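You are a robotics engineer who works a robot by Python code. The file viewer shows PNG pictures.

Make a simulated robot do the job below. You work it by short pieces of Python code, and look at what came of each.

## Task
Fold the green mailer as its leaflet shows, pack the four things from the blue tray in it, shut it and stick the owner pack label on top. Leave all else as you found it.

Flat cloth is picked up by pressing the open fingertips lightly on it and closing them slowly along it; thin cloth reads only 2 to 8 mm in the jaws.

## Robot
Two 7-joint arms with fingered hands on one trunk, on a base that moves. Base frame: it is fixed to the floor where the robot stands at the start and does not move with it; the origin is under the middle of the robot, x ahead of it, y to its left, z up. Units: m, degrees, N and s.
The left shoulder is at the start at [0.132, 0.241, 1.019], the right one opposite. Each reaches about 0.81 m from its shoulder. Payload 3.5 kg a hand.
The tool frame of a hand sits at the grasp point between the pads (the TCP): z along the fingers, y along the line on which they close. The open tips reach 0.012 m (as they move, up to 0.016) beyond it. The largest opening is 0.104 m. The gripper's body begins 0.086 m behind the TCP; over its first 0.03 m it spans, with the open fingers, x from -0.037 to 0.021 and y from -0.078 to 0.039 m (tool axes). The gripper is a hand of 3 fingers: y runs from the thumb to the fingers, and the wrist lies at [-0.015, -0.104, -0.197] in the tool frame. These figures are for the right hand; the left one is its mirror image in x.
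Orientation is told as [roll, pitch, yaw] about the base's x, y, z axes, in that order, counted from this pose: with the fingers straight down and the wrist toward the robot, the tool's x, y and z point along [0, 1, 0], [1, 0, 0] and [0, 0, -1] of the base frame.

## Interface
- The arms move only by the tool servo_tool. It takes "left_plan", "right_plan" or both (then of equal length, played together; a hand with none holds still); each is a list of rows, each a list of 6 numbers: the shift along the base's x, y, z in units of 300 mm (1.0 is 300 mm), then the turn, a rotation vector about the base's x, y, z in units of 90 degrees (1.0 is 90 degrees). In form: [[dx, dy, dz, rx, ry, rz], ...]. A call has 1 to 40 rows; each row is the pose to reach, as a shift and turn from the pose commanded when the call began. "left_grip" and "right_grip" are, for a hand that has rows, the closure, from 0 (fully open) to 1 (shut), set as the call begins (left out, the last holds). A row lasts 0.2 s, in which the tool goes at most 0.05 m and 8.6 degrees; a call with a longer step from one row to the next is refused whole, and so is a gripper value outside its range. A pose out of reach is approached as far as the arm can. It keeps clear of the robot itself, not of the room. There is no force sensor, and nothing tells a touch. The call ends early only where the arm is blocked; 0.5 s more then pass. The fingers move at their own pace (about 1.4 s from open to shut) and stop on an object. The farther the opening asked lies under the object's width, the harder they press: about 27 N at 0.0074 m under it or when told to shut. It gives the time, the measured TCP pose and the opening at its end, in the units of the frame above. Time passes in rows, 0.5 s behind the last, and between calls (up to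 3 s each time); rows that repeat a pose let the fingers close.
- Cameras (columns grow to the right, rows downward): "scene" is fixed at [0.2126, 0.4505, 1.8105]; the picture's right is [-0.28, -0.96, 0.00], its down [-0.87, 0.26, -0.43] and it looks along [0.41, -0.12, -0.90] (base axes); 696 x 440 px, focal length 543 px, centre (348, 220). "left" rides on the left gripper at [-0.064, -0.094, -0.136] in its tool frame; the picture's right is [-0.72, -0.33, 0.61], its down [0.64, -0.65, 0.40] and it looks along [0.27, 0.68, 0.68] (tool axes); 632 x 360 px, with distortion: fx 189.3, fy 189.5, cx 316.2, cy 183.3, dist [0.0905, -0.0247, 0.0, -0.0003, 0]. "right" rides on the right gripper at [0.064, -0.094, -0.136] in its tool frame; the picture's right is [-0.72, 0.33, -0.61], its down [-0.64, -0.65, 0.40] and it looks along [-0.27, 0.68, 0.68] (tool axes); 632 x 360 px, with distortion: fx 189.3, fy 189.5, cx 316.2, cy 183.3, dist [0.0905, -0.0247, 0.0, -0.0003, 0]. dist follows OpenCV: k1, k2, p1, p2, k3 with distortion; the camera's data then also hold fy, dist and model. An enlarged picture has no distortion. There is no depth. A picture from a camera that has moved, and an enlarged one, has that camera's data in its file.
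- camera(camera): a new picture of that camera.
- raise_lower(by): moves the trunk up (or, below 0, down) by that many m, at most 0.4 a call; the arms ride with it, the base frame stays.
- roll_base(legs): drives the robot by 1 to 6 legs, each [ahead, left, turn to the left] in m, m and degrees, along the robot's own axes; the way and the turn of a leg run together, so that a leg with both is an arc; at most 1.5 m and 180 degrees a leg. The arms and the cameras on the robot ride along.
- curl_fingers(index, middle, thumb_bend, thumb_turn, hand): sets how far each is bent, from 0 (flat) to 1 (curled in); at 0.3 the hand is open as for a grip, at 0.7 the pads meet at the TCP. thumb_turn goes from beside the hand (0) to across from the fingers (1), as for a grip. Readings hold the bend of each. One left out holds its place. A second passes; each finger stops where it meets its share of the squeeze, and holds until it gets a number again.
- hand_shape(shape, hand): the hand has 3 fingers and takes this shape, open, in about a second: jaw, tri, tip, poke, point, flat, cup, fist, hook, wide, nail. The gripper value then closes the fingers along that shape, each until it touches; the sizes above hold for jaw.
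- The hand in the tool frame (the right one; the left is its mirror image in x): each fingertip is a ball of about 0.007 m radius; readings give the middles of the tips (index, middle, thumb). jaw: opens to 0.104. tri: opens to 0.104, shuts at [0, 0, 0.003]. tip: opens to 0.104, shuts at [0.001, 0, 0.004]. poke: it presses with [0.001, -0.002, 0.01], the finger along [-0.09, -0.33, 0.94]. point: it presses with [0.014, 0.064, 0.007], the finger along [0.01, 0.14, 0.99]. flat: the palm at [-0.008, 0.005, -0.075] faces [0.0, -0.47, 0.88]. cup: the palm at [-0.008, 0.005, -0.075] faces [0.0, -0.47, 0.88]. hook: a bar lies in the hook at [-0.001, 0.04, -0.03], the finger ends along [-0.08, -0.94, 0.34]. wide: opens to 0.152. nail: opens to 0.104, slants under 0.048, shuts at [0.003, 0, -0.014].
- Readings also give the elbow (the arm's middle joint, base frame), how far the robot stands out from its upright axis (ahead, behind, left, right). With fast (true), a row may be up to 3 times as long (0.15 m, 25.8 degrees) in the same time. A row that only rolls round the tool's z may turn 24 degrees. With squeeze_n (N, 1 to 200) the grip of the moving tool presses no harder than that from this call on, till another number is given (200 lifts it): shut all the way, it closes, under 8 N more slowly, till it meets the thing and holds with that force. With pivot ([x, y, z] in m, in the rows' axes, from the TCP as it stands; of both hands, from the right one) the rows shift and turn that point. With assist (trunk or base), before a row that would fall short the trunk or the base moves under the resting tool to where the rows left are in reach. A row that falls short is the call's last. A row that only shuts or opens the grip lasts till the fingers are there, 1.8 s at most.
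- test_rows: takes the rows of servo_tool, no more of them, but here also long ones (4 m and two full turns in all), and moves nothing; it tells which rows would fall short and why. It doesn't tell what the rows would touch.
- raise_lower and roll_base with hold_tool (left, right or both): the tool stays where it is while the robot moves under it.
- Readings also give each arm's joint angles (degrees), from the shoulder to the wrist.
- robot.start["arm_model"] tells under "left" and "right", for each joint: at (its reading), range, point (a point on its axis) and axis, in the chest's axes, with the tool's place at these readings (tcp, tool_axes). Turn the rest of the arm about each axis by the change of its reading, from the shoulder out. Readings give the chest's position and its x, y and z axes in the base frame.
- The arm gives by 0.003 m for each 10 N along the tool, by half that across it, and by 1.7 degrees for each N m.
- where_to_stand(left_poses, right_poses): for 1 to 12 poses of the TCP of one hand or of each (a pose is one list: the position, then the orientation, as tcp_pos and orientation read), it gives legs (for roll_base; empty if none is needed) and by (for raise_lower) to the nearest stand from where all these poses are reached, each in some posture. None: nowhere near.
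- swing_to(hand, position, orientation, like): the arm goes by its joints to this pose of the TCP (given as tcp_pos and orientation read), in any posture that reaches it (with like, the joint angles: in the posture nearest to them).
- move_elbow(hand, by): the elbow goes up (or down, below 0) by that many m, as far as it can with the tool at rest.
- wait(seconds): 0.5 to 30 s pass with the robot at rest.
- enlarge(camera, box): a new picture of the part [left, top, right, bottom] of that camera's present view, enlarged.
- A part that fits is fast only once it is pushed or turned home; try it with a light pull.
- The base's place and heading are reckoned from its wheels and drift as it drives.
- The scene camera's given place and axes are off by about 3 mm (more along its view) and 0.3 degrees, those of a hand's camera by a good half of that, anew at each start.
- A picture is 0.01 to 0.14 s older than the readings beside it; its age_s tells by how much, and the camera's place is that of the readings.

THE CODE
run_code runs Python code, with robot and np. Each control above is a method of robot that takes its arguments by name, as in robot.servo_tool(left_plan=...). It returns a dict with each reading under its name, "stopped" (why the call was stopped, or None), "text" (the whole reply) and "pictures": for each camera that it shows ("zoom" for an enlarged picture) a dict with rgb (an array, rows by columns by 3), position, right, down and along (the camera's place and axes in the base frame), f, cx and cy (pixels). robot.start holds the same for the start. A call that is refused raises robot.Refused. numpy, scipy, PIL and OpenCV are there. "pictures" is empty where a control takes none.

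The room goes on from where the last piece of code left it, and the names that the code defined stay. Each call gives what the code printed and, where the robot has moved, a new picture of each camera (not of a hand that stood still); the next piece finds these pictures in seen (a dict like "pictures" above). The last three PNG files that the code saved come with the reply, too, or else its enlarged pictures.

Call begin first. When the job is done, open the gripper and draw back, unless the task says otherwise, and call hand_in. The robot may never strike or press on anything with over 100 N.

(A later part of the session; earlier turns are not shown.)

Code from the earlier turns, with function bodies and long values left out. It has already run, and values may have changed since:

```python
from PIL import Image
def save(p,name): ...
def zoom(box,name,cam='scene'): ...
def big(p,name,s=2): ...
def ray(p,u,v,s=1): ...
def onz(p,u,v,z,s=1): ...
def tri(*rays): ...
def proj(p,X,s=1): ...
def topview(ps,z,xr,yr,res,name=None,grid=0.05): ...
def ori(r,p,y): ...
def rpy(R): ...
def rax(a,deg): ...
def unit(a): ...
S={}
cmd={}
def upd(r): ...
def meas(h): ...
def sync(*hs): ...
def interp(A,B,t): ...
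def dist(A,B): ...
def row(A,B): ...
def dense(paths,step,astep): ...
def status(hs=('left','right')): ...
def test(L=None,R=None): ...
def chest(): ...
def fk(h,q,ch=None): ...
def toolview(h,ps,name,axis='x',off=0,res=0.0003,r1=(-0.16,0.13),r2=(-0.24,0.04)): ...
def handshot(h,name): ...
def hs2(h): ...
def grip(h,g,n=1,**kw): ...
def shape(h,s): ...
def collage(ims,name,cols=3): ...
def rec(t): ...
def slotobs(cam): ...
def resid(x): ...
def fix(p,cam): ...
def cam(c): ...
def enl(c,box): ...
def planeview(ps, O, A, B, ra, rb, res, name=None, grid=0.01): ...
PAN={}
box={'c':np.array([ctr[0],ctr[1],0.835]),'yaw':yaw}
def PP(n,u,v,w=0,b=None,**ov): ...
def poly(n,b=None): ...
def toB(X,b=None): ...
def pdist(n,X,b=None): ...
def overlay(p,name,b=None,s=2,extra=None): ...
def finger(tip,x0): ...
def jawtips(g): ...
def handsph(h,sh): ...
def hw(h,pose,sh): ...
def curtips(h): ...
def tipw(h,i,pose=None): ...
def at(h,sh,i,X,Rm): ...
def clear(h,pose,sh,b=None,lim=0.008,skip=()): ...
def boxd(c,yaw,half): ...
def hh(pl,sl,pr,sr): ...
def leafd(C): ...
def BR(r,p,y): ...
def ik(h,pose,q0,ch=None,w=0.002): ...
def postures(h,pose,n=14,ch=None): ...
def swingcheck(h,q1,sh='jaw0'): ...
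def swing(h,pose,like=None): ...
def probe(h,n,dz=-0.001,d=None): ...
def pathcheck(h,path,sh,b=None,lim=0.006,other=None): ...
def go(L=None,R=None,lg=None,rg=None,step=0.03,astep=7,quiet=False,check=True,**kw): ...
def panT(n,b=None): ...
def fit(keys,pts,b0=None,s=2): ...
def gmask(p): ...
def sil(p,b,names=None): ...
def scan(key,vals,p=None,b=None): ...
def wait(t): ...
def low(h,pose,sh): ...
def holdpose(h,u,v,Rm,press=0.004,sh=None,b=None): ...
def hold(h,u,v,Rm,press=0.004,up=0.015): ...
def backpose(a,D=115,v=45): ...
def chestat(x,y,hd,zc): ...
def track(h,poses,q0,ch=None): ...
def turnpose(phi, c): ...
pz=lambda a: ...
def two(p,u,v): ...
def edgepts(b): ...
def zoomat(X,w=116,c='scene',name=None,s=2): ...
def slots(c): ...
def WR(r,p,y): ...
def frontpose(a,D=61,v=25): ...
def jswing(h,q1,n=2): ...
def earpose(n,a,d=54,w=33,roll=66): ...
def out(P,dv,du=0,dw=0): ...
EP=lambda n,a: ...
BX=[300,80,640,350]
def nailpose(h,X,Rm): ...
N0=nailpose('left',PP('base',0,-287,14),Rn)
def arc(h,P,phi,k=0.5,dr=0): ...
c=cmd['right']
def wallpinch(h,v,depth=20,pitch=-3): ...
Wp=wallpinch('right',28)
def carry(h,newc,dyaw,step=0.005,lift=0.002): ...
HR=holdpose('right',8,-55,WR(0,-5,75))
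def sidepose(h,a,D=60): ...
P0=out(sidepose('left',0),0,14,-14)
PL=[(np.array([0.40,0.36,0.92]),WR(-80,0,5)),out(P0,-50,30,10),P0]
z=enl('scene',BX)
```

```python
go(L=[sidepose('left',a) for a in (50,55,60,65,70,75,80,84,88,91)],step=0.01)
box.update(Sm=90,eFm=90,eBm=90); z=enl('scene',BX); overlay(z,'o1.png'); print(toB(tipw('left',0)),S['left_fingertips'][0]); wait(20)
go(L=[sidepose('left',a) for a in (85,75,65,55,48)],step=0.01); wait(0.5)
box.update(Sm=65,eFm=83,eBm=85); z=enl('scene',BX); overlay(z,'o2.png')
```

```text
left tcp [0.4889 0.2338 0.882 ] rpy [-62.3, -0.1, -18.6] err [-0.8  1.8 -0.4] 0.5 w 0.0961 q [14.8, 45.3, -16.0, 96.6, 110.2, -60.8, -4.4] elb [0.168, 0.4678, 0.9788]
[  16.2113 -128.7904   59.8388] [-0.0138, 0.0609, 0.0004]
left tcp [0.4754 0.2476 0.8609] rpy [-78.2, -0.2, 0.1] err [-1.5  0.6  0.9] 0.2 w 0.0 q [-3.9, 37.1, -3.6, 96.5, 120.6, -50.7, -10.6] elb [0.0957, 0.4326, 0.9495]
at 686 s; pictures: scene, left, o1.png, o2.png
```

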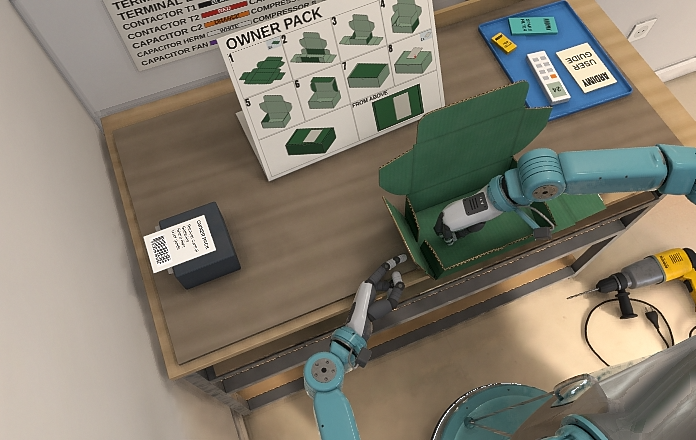

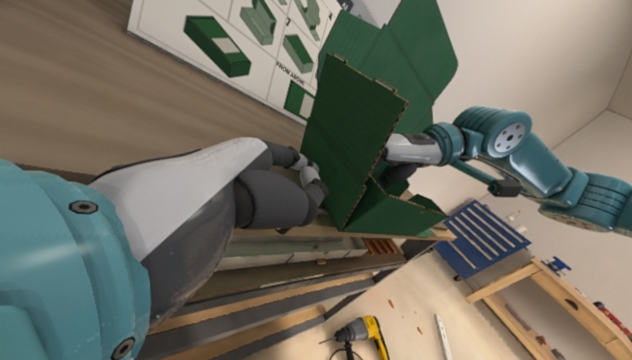

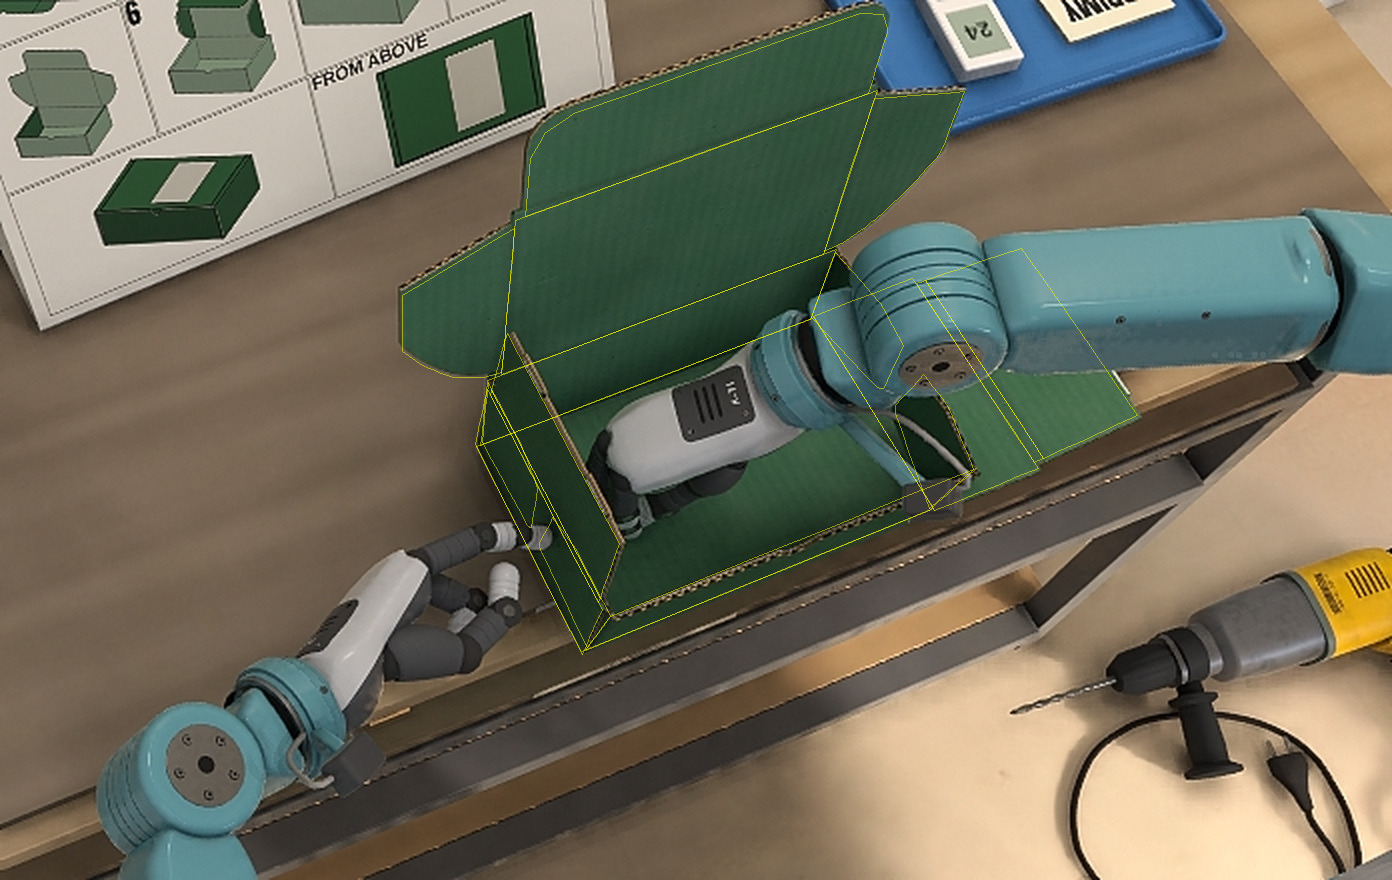

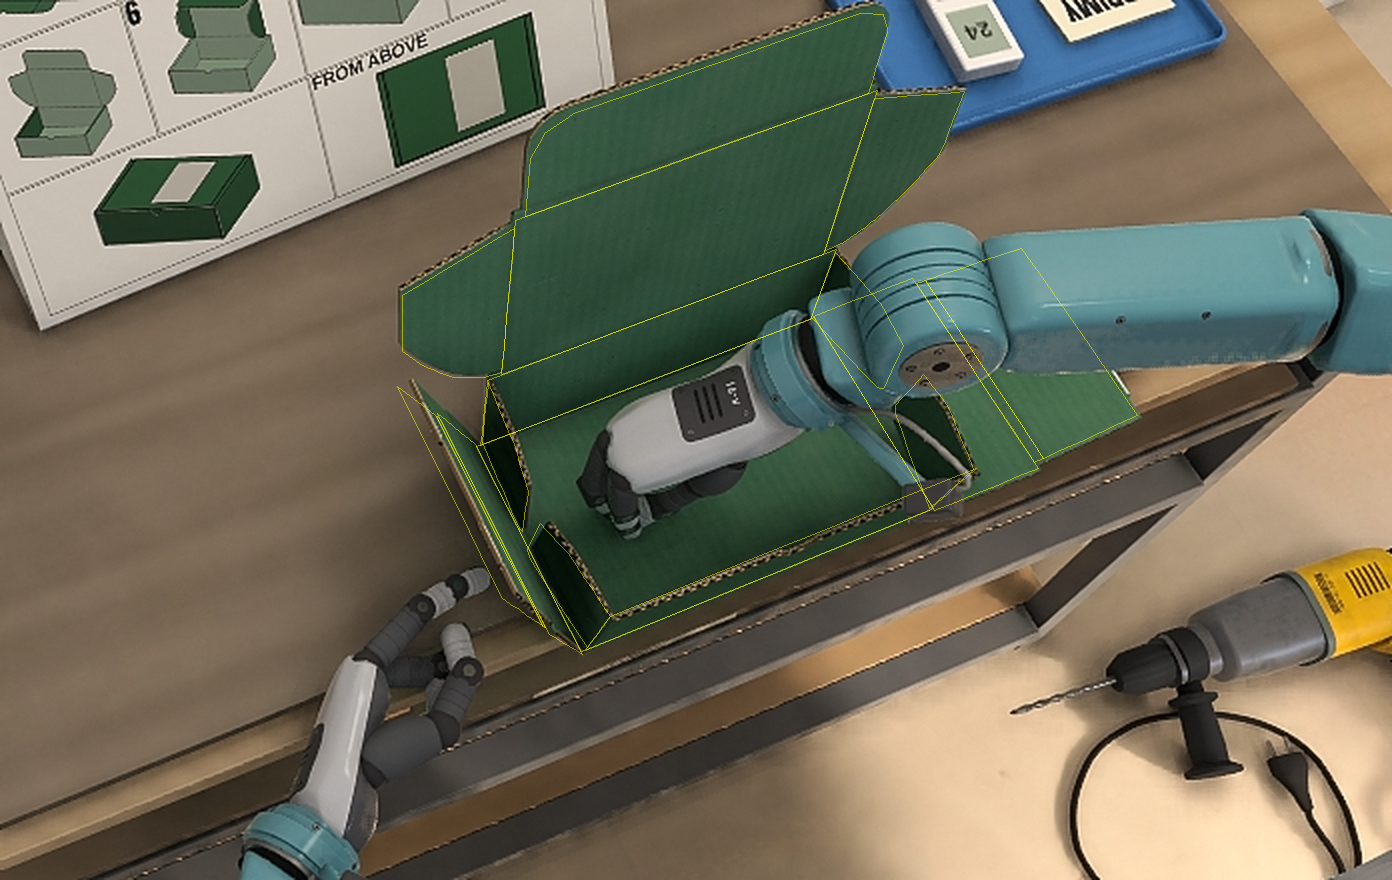

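```python
box.update(Sm=68,eFm=85,eBm=87)
def armclear(h,q=None,b=None):
    pts=fk(h,np.array(S[h+'_joint angles']) if q is None else q)[2]; C=np.linspace(pts[3],pts[5],10)
    return min((round(float((pdist(n,C,b)-0.045).min()*1000)),n) for n in PAN)
c=cmd['right']; go(R=[(c[0]+[0,0,0.11],c[1]),(np.array([0.50,-0.15,1.0]),WR(20,-5,30))],L=[out(cmd['left'],-30,60,30),(np.array([0.42,0.27,1.0]),WR(-30,-5,-20))],quiet=True)
shape('left','jaw'); grip('left',1); shape('right','point')
HL=holdpose('left',5,55,WR(0,-8,-42)); upL=(HL[0]+[0,0,0.12],HL[1])
pathcheck('left',[upL],'jaw1',lim=0.015); print(clear('left',HL,'jaw1',skip=('idxT','midT','thT','idx','mid','th')))
go(L=upL); print(armclear('left'))
o=track('left',[HL],S['left_joint angles']); print(o,armclear('left',o[0][0]))
P0=out(sidepose('right',0),0,14,-14)
PR=[(np.array([0.44,-0.2,0.92]),WR(80,0,-5)),out(P0,50,30,10),P0]; pathcheck('right',PR,'point',lim=0.012)
print(test(R=PR+[sidepose('right',a) for a in(0,20,45,70,90)])); status()
```

```text
left clear: {} 
{}
left tcp [0.5719 0.0269 0.9617] rpy [0.1, -8.0, -35.8] err [-2.6  0.6  0.3] 0.3 w 0.0001 q [58.0, 16.4, -55.7, 113.3, 34.5, -81.6, 29.6] elb [0.3669, 0.3427, 1.0139]
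(76, 'Im')
[(array([ 49.,  19., -65., 104.,  25., -62.,  29.]), 0.0, 40)] (45, 'Im')
right clear: {} 
every row is in reach
right fingertips at the last pose, as now bent (base frame): [[0.573, -0.046, 0.895], [0.545, -0.135, 0.9], [0.556, -0.082, 0.91]]
left tcp [0.5719 0.0269 0.9617] rpy [0.1, -8.0, -35.8] err [-2.6  0.6  0.3] 0.3 w 0.0001 q [58.0, 16.4, -55.7, 113.3, 34.5, -81.6, 29.6] elb [0.3669, 0.3427, 1.0139]
right tcp [ 0.5002 -0.1494  1.0018] rpy [19.8, -5.3, 35.8] err [0.2 0.6 1.8] 0.4 w 0.0961 q [69.6, 81.9, -65.0, 136.4, 83.4, -44.7, 30.5] elb [0.2847, -0.5115, 1.1675]
at 699 s; pictures: scene, right, left
```

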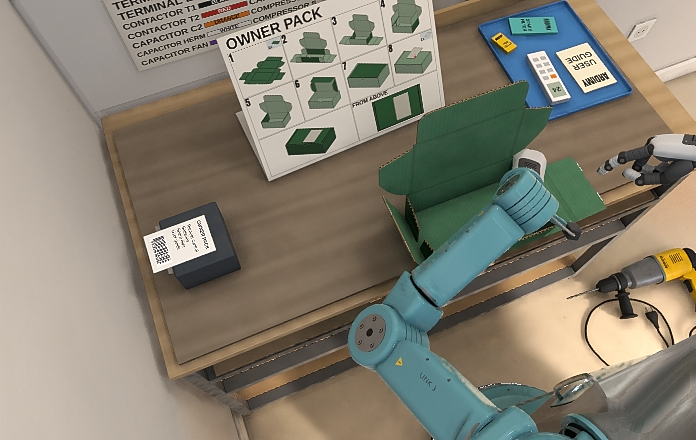

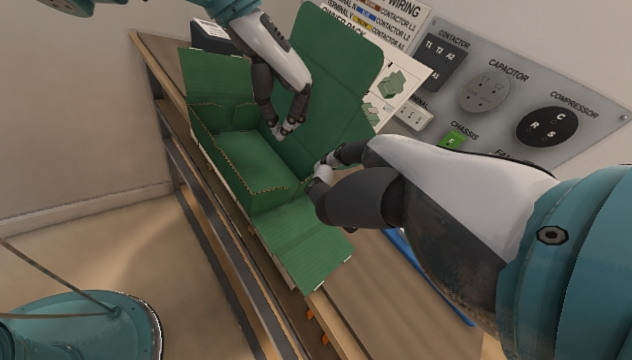

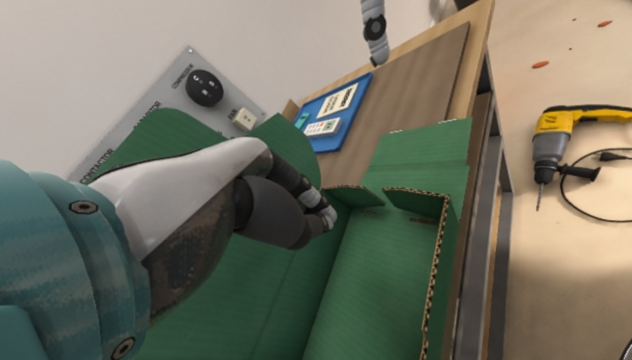

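```python
hold('left',5,55,WR(0,-8,-42),press=0.006); print(armclear('left'))
go(R=PR)
go(R=[out(sidepose('right',0),0,0,-8)]+[sidepose('right',a) for a in np.arange(0,46,5)],step=0.01)
box['Sp']=45; overlay(cam('right'),'o2.png')
```

```text
left tcp [0.5728 0.0258 0.8466] rpy [0.0, -8.6, -35.8] err [-1.7 -0.5  7.2] 0.7 w 0.0001 q [46.1, 18.4, -61.0, 104.6, 24.1, -64.1, 26.5] elb [0.3243, 0.3465, 0.9682]
(47, 'Im')
right tcp [ 0.4501 -0.0958  0.7999] rpy [108.1, 0.0, -6.1] err [-1.  -1.6  1. ] 0.1 w 0.0961 q [-12.9, 2.6, 7.4, 76.9, 133.3, -66.6, -35.5] elb [0.1087, -0.2479, 0.9016]
right tcp [ 0.5082 -0.101   0.8568] rpy [79.9, 0.2, 9.9] err [ 0.6 -0.6 -0.6] 0.2 w 0.0002 q [-5.0, 31.4, -6.6, 101.0, 114.1, -44.9, -7.3] elb [0.1737, -0.3819, 0.9318]
at 711 s; pictures: scene, right, left, o2.png
```

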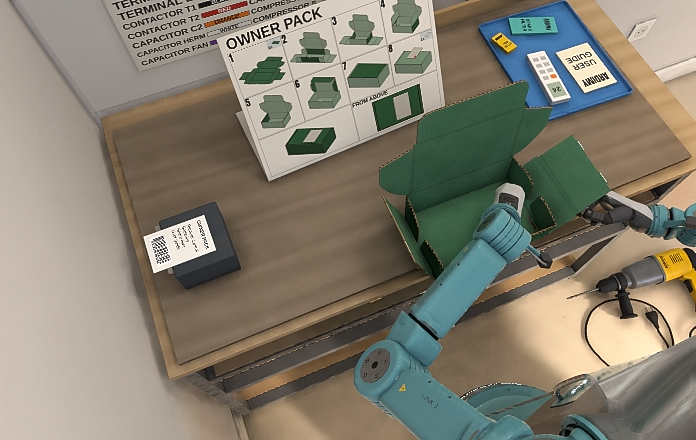

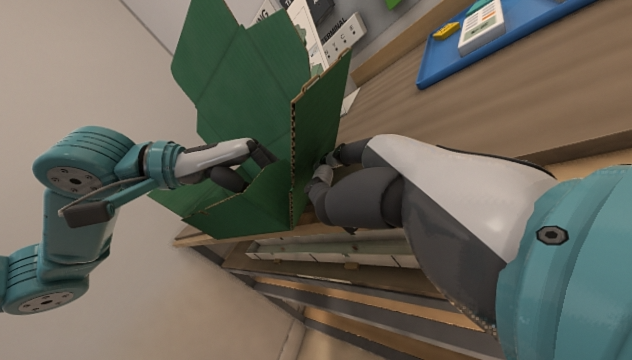

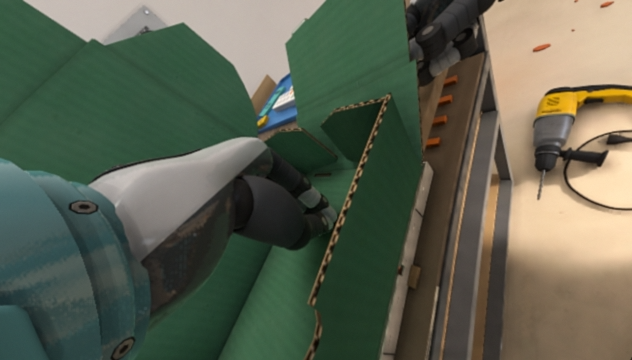

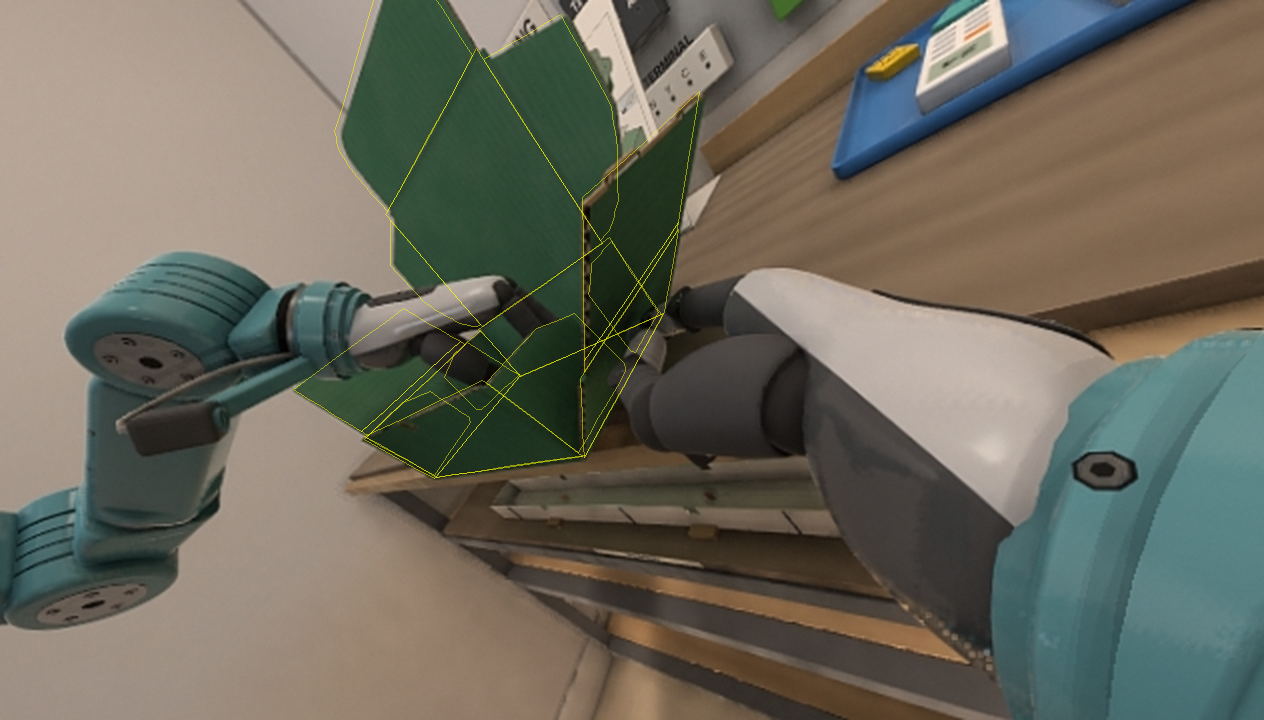

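```python
go(R=[sidepose('right',a) for a in (50,55,60,65,70,75,80,84,88,91)],step=0.01); wait(20)
go(R=[sidepose('right',a) for a in (85,75,65,55,48)],step=0.01); wait(0.5)
box.update(Sp=68,eFp=85,eBp=85)
c=cmd['left']; go(L=[(c[0]+[0,0,0.012],c[1]),(PP('base',5,-30,30),c[1])],quiet=True)
z=enl('scene',BX); overlay(z,'o2.png'); print(armclear('left'))
```

```text
right tcp [ 0.523  -0.0846  0.8827] rpy [62.3, 0.0, 30.5] err [ 0.8 -1.6  0.3] 0.4 w 0.0959 q [16.5, 40.7, -19.6, 100.6, 102.3, -57.2, 2.3] elb [0.2693, -0.4071, 0.9622]
right tcp [ 0.5127 -0.1014  0.8601] rpy [78.4, 0.0, 11.5] err [-0.  -1.2  0.1] 0.2 w 0.0961 q [-3.0, 32.7, -7.5, 100.9, 112.6, -45.6, -5.6] elb [0.1827, -0.3862, 0.9365]
(36, 'Im')
at 737 s; pictures: scene, right, left, o2.png
```

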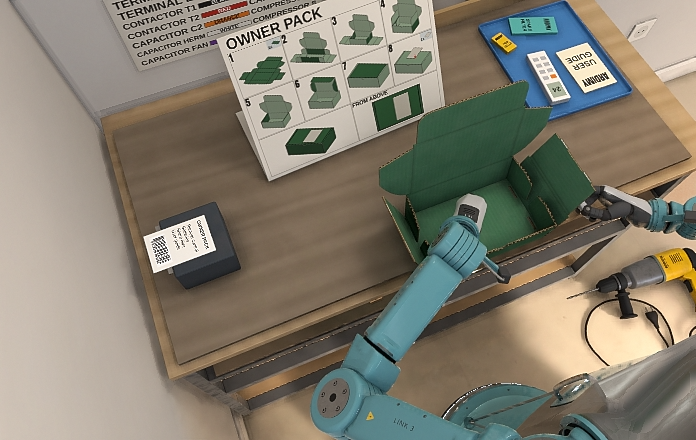

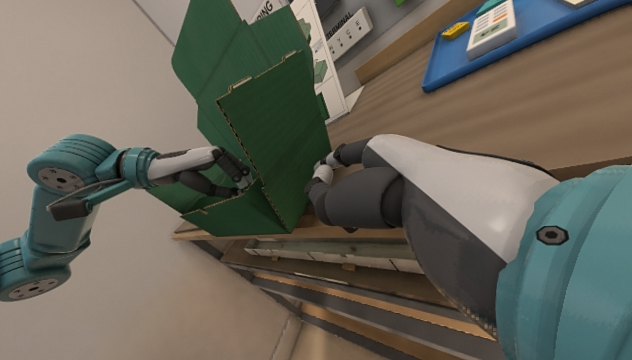

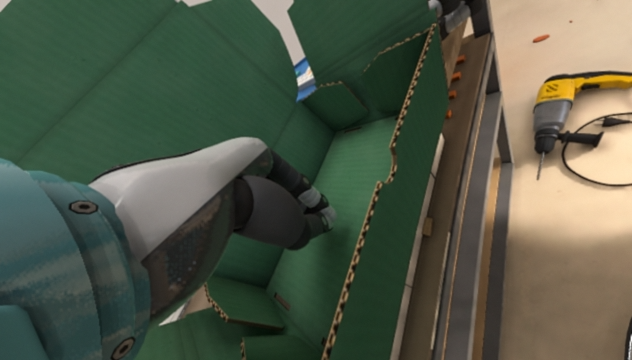

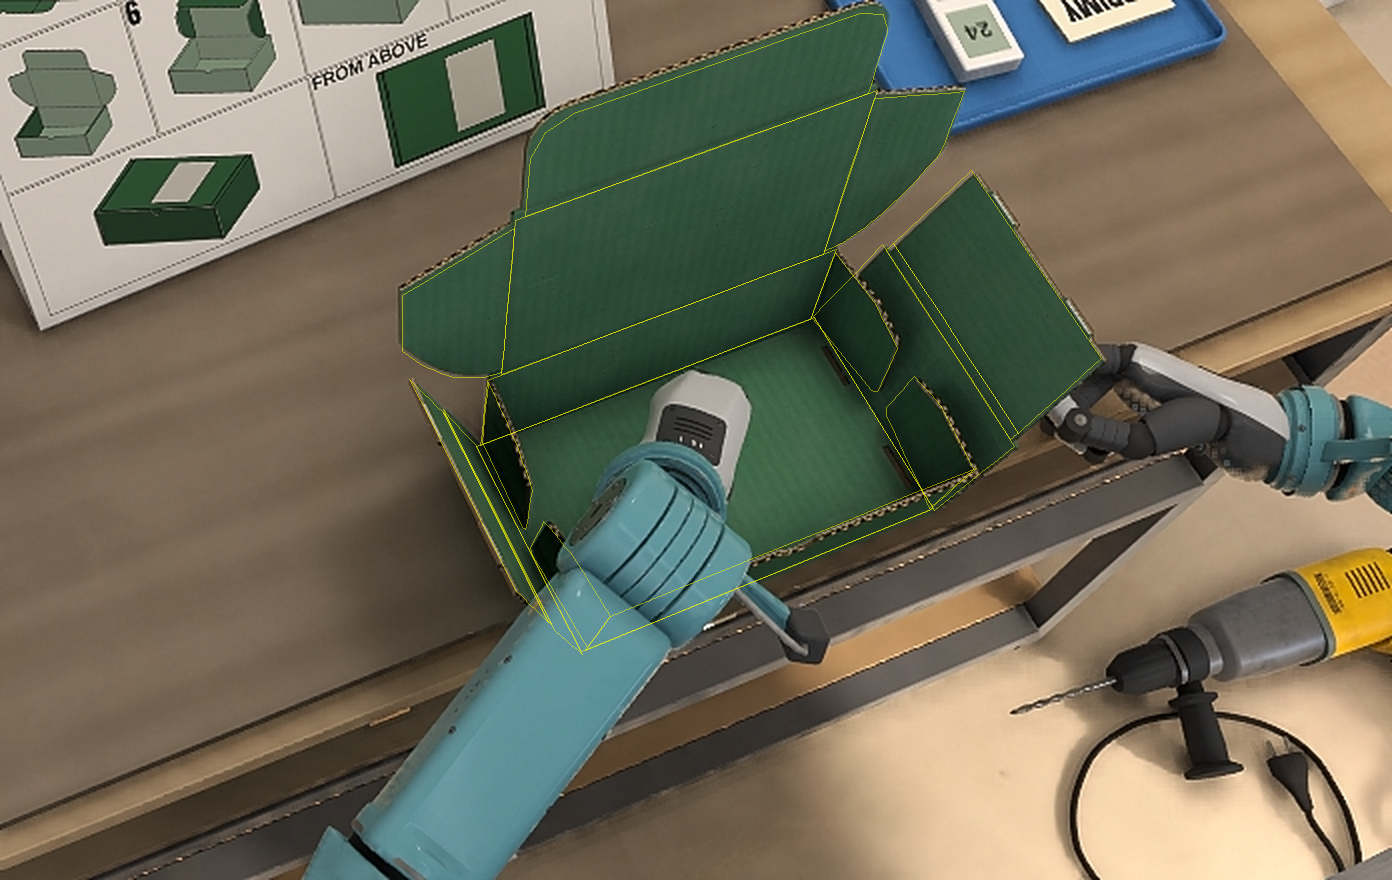

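```python
def rollstate(s,S_,psi):
    n='p' if s>0 else 'm'; return dict(box,**{'S'+n:S_,'T'+n:psi/2,'I'+n:psi/2})
def rollpose(h,S_,psi,u=0):
    s=1 if h=='right' else -1; n='p' if s>0 else 'm'; b=rollstate(s,S_,psi)
    D=np.interp(psi,[90,180],[50,42]); Fp=PP('I'+n,u,s*(199.5+D),-8.0,b)
    if psi>=90:
        wt=np.interp(psi,[90,135,180],[45,42,35]); Tp=PP('S'+n,u,s*(119+wt),-8.3,b)
        d=toB(Fp)-toB(Tp); gap=np.linalg.norm(d); pitch=-np.degrees(np.arctan2(d[2],-s*d[1]))
    else:
        gap=75; pitch=np.interp(psi,[0,50,90],[-48,-45,-29])
    g=float(np.clip((118-gap)/103,0,1)); Rm=WR(0,pitch,90*s); t=jawtips(g); fm=(t[0]+t[1])/2*[s,1,1]
    return (Fp-Rm@fm,Rm),g,b
seq=[(62,0),(68,0),(80,12),(90,25),(91,40),(91,55),(91,70),(91,80),(90.5,90),(90.5,100),(90.5,110),(90.5,120),(90.5,130),(90.5,140),(90.5,150),(90.5,160),(90.5,170),(90.5,180)]
HL=holdpose('left',0,-30,WR(0,-8,-42))
for S_,psi in seq:
    P,g,b=rollpose('right',S_,psi); print(S_,psi,round(g,2),rpy(P[1]).round(0),clear('right',P,jawtips(g),b,lim=0.004,skip=('idxT','midT')),hh(HL,'jaw1',P,jawtips(g)),clear('left',HL,'jaw1',b,skip=('idxT','midT','thT','idx','mid','th')))
P0=rollpose('right',60,0)[0]
print(test(R=[out(cmd['right'],50,30,30),out(P0,30,0,20)]+[rollpose('right',*a)[0] for a in seq]))
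```

```text
62 0 0.42 [  0. -48.  96.] {('Ip', 'idx'): -4, ('Ip', 'mid'): -4} (180, 'idx', 'midT') {}
68 0 0.42 [  0. -48.  96.] {('Ip', 'idx'): -2, ('Ip', 'mid'): -2} (169, 'idx', 'midT') {}
80 12 0.42 [  0. -47.  96.] {('Ip', 'idx'): 2, ('Ip', 'mid'): 2} (136, 'idx', 'midT') {}
90 25 0.42 [  0. -46.  96.] {} (102, 'idx', 'midT') {}
91 40 0.42 [  0. -46.  96.] {} (86, 'idx', 'midT') {}
91 55 0.42 [  0. -43.  96.] {} (73, 'idx', 'midT') {}
91 70 0.42 [  0. -37.  96.] {('eFp', 'thT'): 2, ('Sp', 'thT'): 3} (62, 'idx', 'midT') {}
91 80 0.42 [  0. -33.  96.] {('eFp', 'thT'): 1, ('Sp', 'thT'): 2} (57, 'idx', 'midT') {}
90.5 90 0.41 [  0. -33.  96.] {('eFp', 'thT'): 0, ('Sp', 'thT'): 0} (55, 'idx', 'midT') {}
90.5 100 0.45 [  0. -27.  96.] {('eFp', 'thT'): 0, ('Sp', 'thT'): 0} (53, 'idx', 'mid') {}
90.5 110 0.5 [  0. -21.  96.] {('eFp', 'thT'): 0, ('eBp', 'thT'): 4, ('Sp', 'thT'): 0} (53, 'idx', 'mid') {}
90.5 120 0.55 [ -0. -16.  96.] {('eFp', 'thT'): -1, ('eBp', 'thT'): 4, ('Sp', 'thT'): 0} (53, 'idx', 'mid') {}
90.5 130 0.6 [  0. -10.  96.] {('eFp', 'thT'): -1, ('eBp', 'thT'): 4, ('Sp', 'thT'): 0} (52, 'idx', 'mid') {}
90.5 140 0.66 [ 0. -5. 96.] {('eFp', 'thT'): -1, ('eBp', 'thT'): 4, ('Sp', 'thT'): 0} (52, 'idx', 'mid') {}
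90.5 150 0.72 [ 0. -1. 96.] {('eFp', 'thT'): -1, ('eBp', 'thT'): 3, ('Sp', 'thT'): 0} (55, 'idx', 'mid') {}
90.5 160 0.78 [-0.  3. 96.] {('eFp', 'thT'): -1, ('eFp', 'th'): 4, ('eBp', 'thT'): 3, ('Sp', 'thT'): -1} (59, 'idx', 'mid') {}
90.5 170 0.85 [ 0.  7. 96.] {('eFp', 'thT'): -1, ('eFp', 'th'): 3, ('eBp', 'thT'): 3, ('Sp', 'thT'): -1} (61, 'idx', 'mid') {}
90.5 180 0.92 [ 0.  9. 96.] {('eFp', 'thT'): -1, ('eFp', 'th'): 3, ('eBp', 'thT'): 3, ('Sp', 'thT'): -1} (63, 'idx', 'mid') {}
every row is in reach
right fingertips at the last pose, as now bent (base frame): [[0.564, 0.028, 0.861], [0.593, -0.029, 0.929], [0.563, -0.001, 0.893]]
at 737 s; pictures: scene
```

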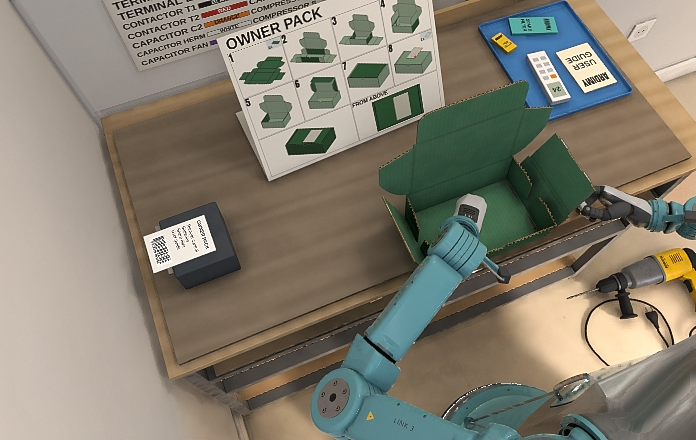

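```python
hold('left',0,-30,WR(0,-8,-42),press=0.006)
go(R=out(cmd['right'],70,30,40),quiet=True); shape('right','jaw'); grip('right',0.42); print(S['right_fingertips'],jawtips(0.42))
path=[out(P0,35,0,10),out(P0,10,0,0)]; pathcheck('right',path,jawtips(0.42),lim=0.01); go(R=path)
go(R=[rollpose('right',*a)[0] for a in seq[:7]],step=0.006)
box.update(rollstate(1,91,70)); box.update(eFp=89,eBp=89); z=enl('scene',BX); overlay(z,'o1.png'); overlay(cam('left'),'o2.png'); status()
```

```text
left tcp [0.5696 0.111  0.8459] rpy [0.1, -8.6, -35.9] err [-1.1 -0.4  6.5] 0.6 w 0.0001 q [44.5, 32.9, -57.3, 110.9, 33.1, -58.5, 21.8] elb [0.2951, 0.4144, 0.9878]
[[0.0063, 0.0363, 0.0036], [-0.0109, 0.0373, 0.0042], [-0.0004, -0.037, 0.0027]] [[ 0.006   0.0372  0.0034]
 [-0.011   0.0372  0.004 ]
 [ 0.     -0.0376  0.0024]]
right clear: {} 
right tcp [ 0.5939 -0.1477  0.9191] rpy [-0.3, -48.2, 96.2] err [-0.9 -1.3  1. ] 0.3 w 0.0597 q [36.2, 28.2, -5.7, 67.3, 113.4, -96.4, -85.1] elb [0.351, -0.3452, 0.9707]
right tcp [ 0.5809 -0.02    0.9193] rpy [0.0, -37.1, 95.7] err [-0.8 -0.9  1.5] 0.2 w 0.0602 q [36.6, 21.4, -18.3, 85.6, 98.2, -79.8, -68.9] elb [0.3566, -0.3107, 0.9538]
left tcp [0.5695 0.1108 0.8458] rpy [0.1, -8.7, -35.9] err [-1.2 -0.6  6.4] 0.7 w 0.0001 q [44.4, 33.0, -57.3, 111.1, 33.1, -58.5, 21.9] elb [0.293, 0.4153, 0.9857]
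right tcp [ 0.5809 -0.02    0.9193] rpy [0.0, -37.1, 95.7] err [-0.8 -0.9  1.5] 0.2 w 0.0602 q [36.6, 21.4, -18.3, 85.6, 98.2, -79.8, -68.9] elb [0.3566, -0.3107, 0.9538]
at 752 s; pictures: scene, right, left, o1.png, o2.png
```

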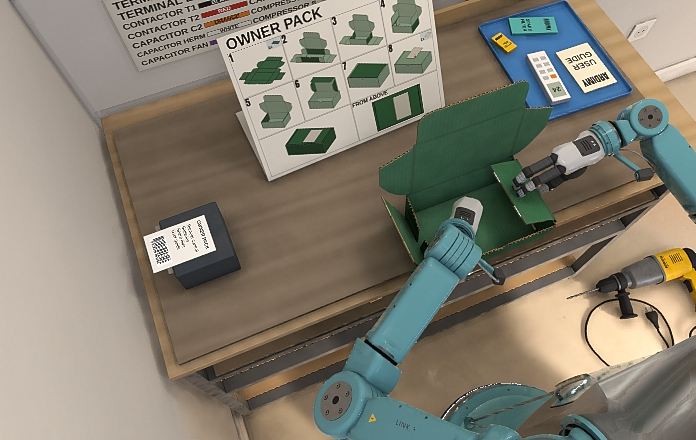

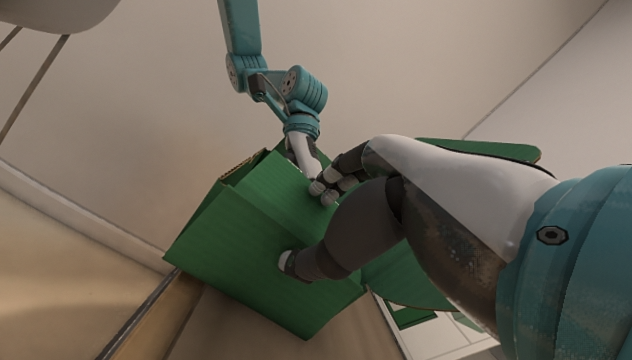

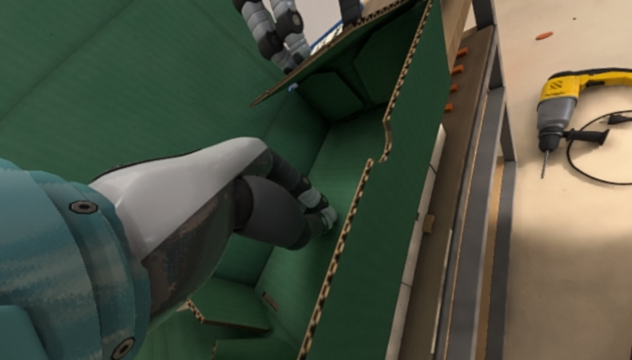

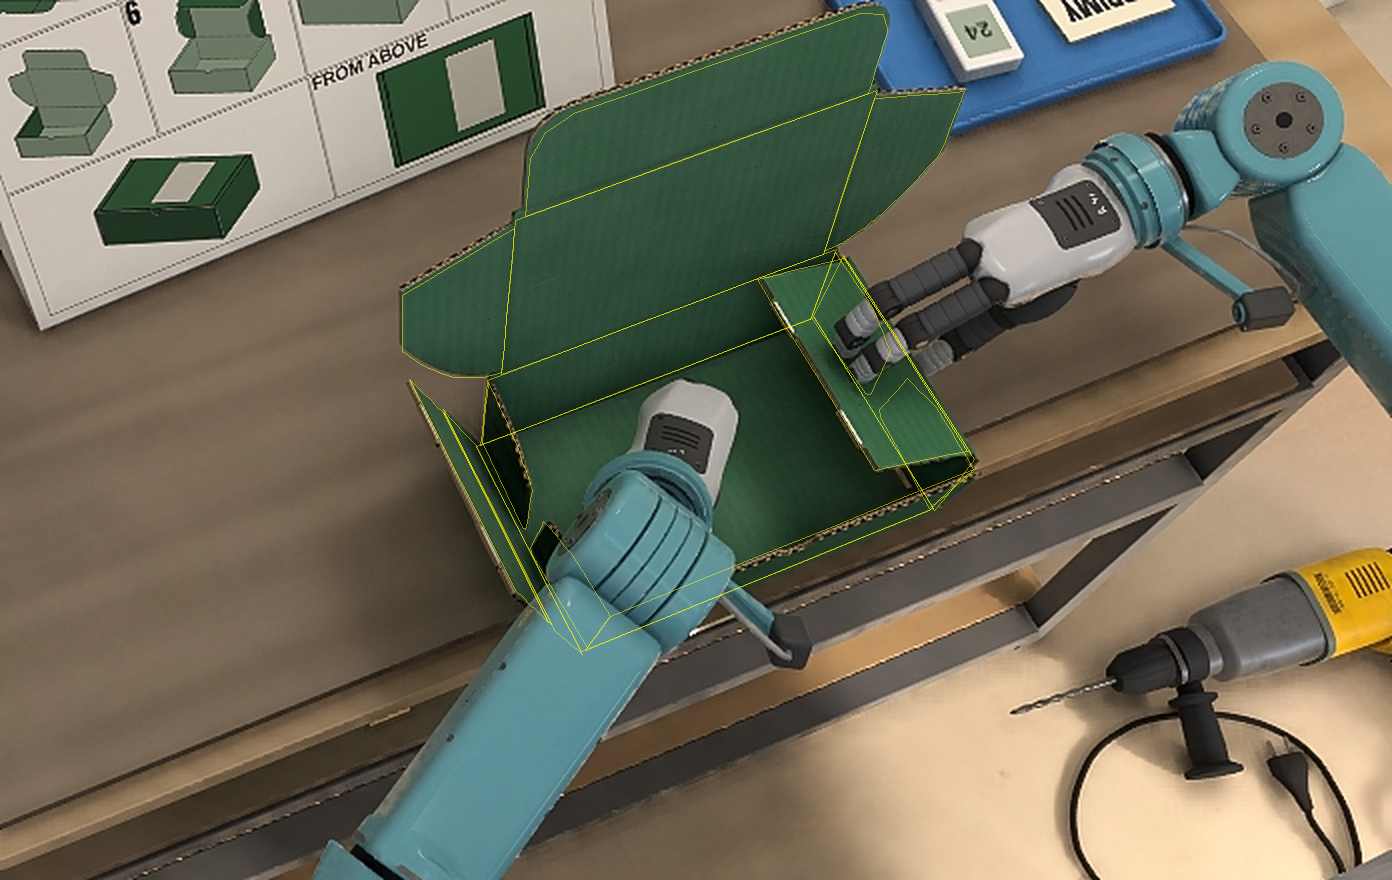

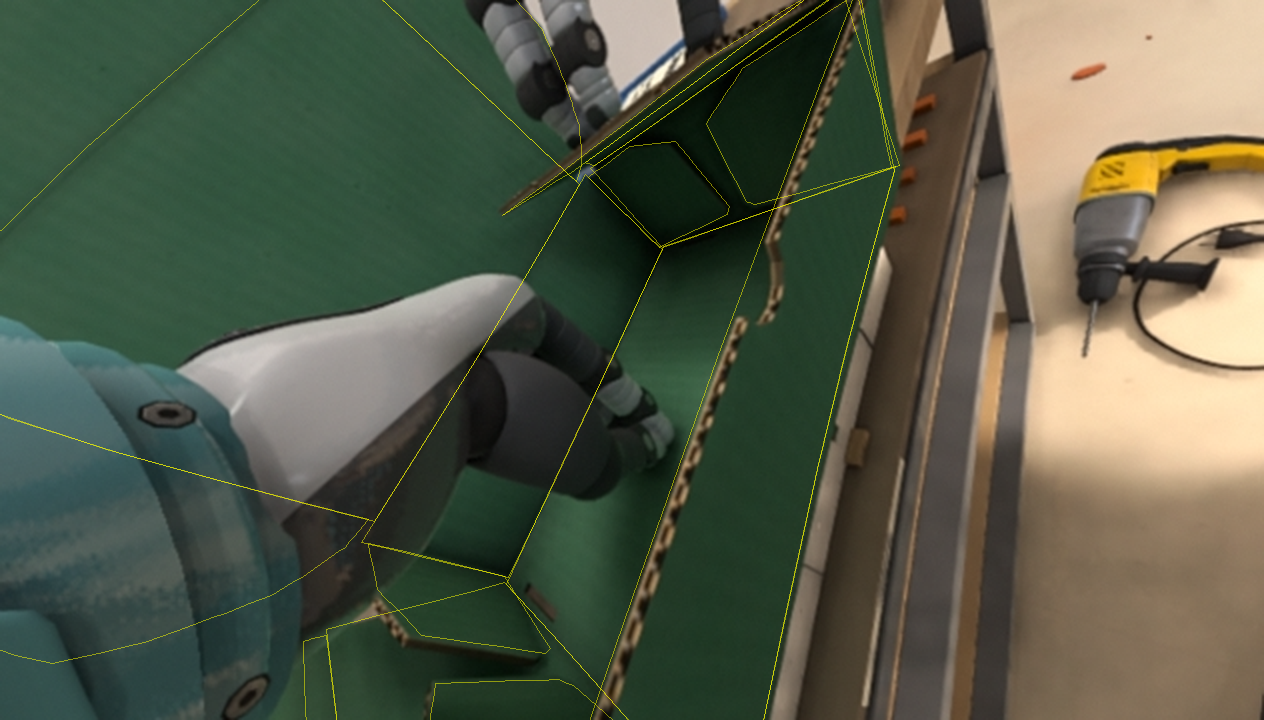

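```python
def rollstep(h,S_,psi,extra=0.0,**kw):
    P,g,b=rollpose(h,S_,psi); go(**{h[0].upper():P,h[0]+'g':min(1,g+extra)},step=0.012,astep=4,quiet=True,**kw)
    print(psi,round(g,2),S[h+'_grip_width'],'idx',toB(tipw(h,0)).round(1),'th',toB(tipw(h,2)).round(1),'err',((meas(h)[0]-cmd[h][0])*1000).round(1))
go(R=[rollpose('right',*a)[0] for a in seq[7:9]],step=0.006,quiet=True)
for psi in(100,110,120,130,140): rollstep('right',90.5,psi,0.005,squeeze_n=18)
box.update(rollstate(1,90.5,140)); z=enl('scene',BX); overlay(z,'o1.png'); overlay(cam('left'),'o2.png'); status()
```

```text
100 0.45 0.0521 idx [ 8.5 67.  74.5] th [  2.4 125.9  46. ] err [ 0.6 -1.6 -0.4]
110 0.5 0.0521 idx [ 8.4 65.4 68.8] th [  2.2 126.8  46.2] err [ 0.6 -0.6  1.6]
120 0.55 0.0465 idx [ 8.3 70.1 60.2] th [  3.  126.2  45.2] err [-0.3 -1.1  1. ]
130 0.6 0.0421 idx [ 8.9 73.  53.5] th [  1.8 124.8  45. ] err [ 0.4 -0.5  1.4]
140 0.66 0.0404 idx [ 8.3 75.4 47.9] th [  2.6 126.   44.1] err [-0.3  0.2  0.9]
left tcp [0.5695 0.1108 0.8458] rpy [0.1, -8.7, -35.9] err [-1.2 -0.6  6.4] 0.7 w 0.0001 q [44.4, 32.9, -57.3, 111.1, 33.1, -58.4, 21.9] elb [0.2946, 0.4125, 0.9869]
right tcp [ 0.5815 -0.0198  0.8826] rpy [-0.2, -5.1, 95.7] err [-0.3  0.2  0.9] 0.3 w 0.0404 q [47.5, 22.5, -35.2, 91.5, 73.9, -84.7, -49.2] elb [0.3946, -0.3017, 0.9846]
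at 758 s; pictures: scene, right, o1.png, o2.png
```

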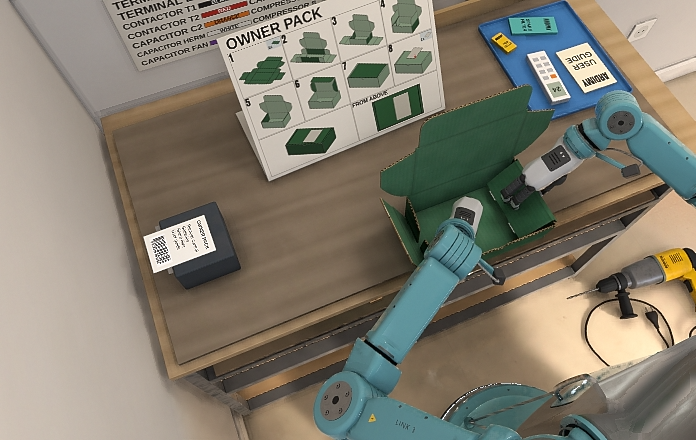

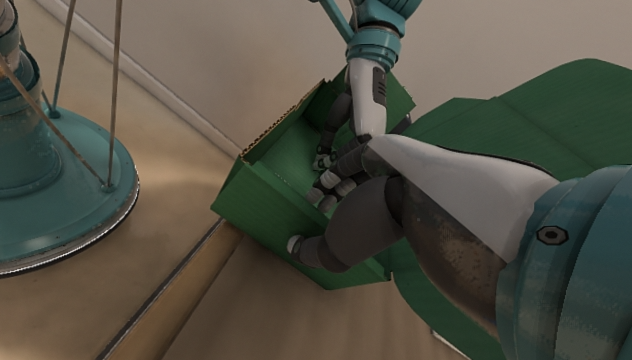

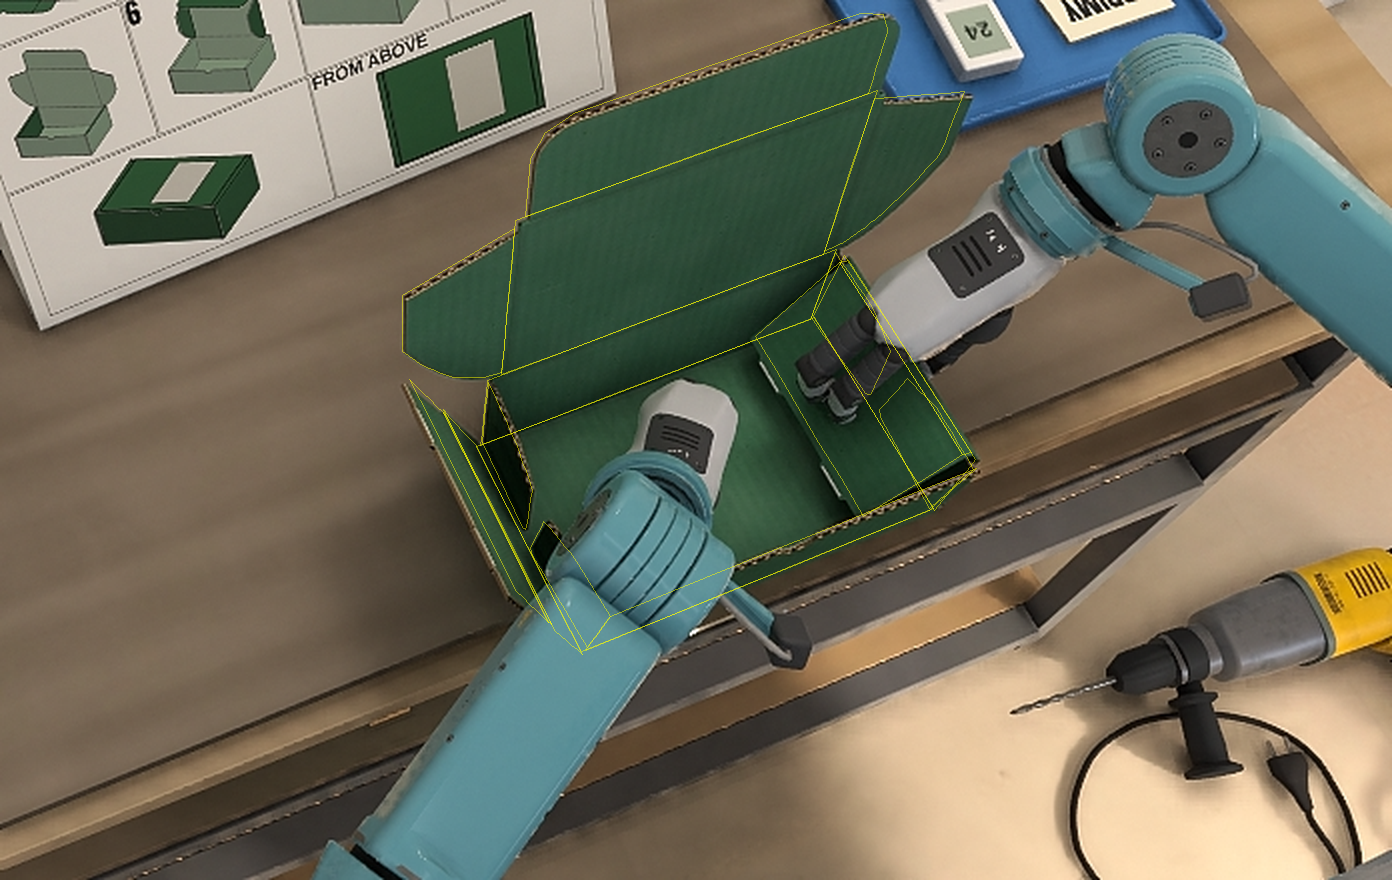

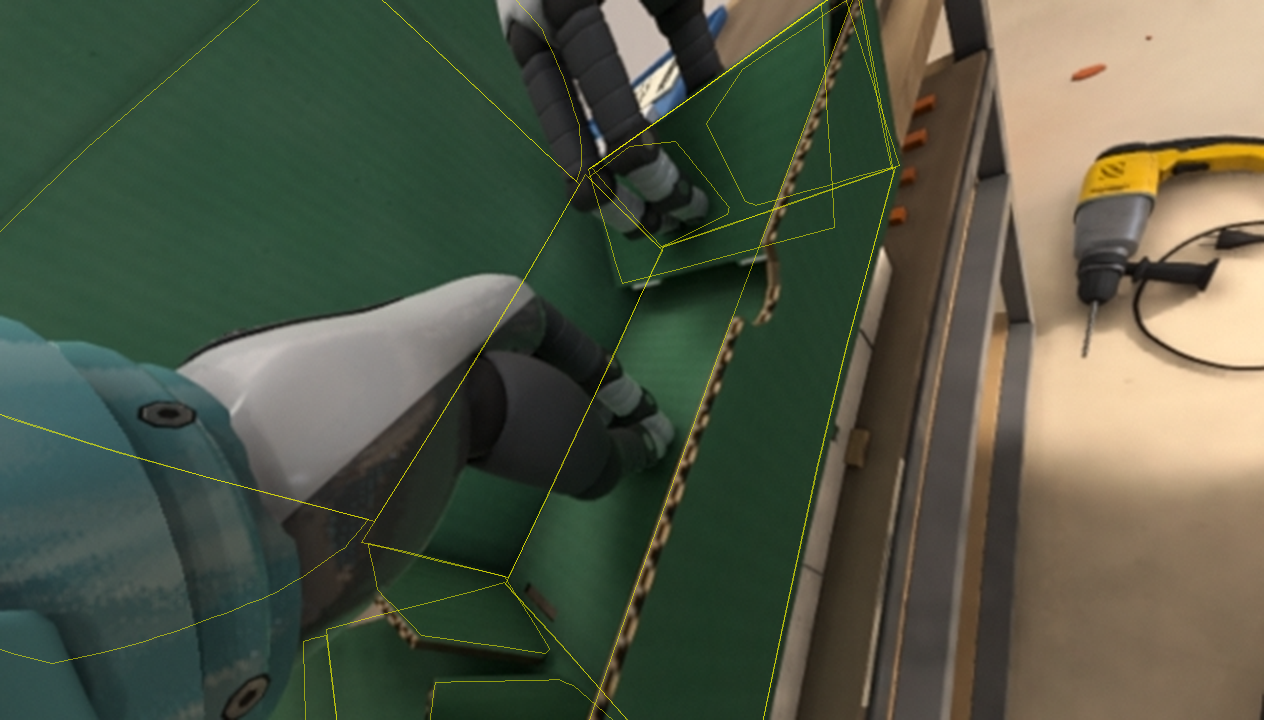

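```python
for psi in(150,160,170): rollstep('right',90.5,psi,0.015)
za=zoomat(PP('base',0,105,10),200,'left')
rollstep('right',90.5,180,0.08); wait(1); print(S['right_grip_width'],toB(tipw('right',0)),toB(tipw('right',2)))
zb=zoomat(PP('base',0,105,10),200,'left'); collage([Image.fromarray(a['rgb']) for a in(za,zb)],'z1.png',2)
zoomat(PP('base',0,105,20),116,'scene','z2.png')
```

```text
150 0.72 0.0369 idx [ 9.5 80.9 42.6] th [  3.  126.9  42.6] err [-0.9 -0.7  1.1]
160 0.78 0.0304 idx [ 7.8 87.4 37.5] th [  2.  125.5  40.1] err [ 0.8 -0.   0.3]
170 0.85 0.021 idx [ 7.3 96.9 34.5] th [  2.8 125.6  38.9] err [-0.1 -0.9  0.7]
180 0.92 0.0184 idx [ 8.3 99.2 34.6] th [  3.4 124.6  39.6] err [-0.5  2.   2.5]
0.0184 [ 6.4205 99.6063 36.4034] [  1.5121 124.96    41.421 ]
at 762 s; pictures: scene, right, z1.png, z2.png
```

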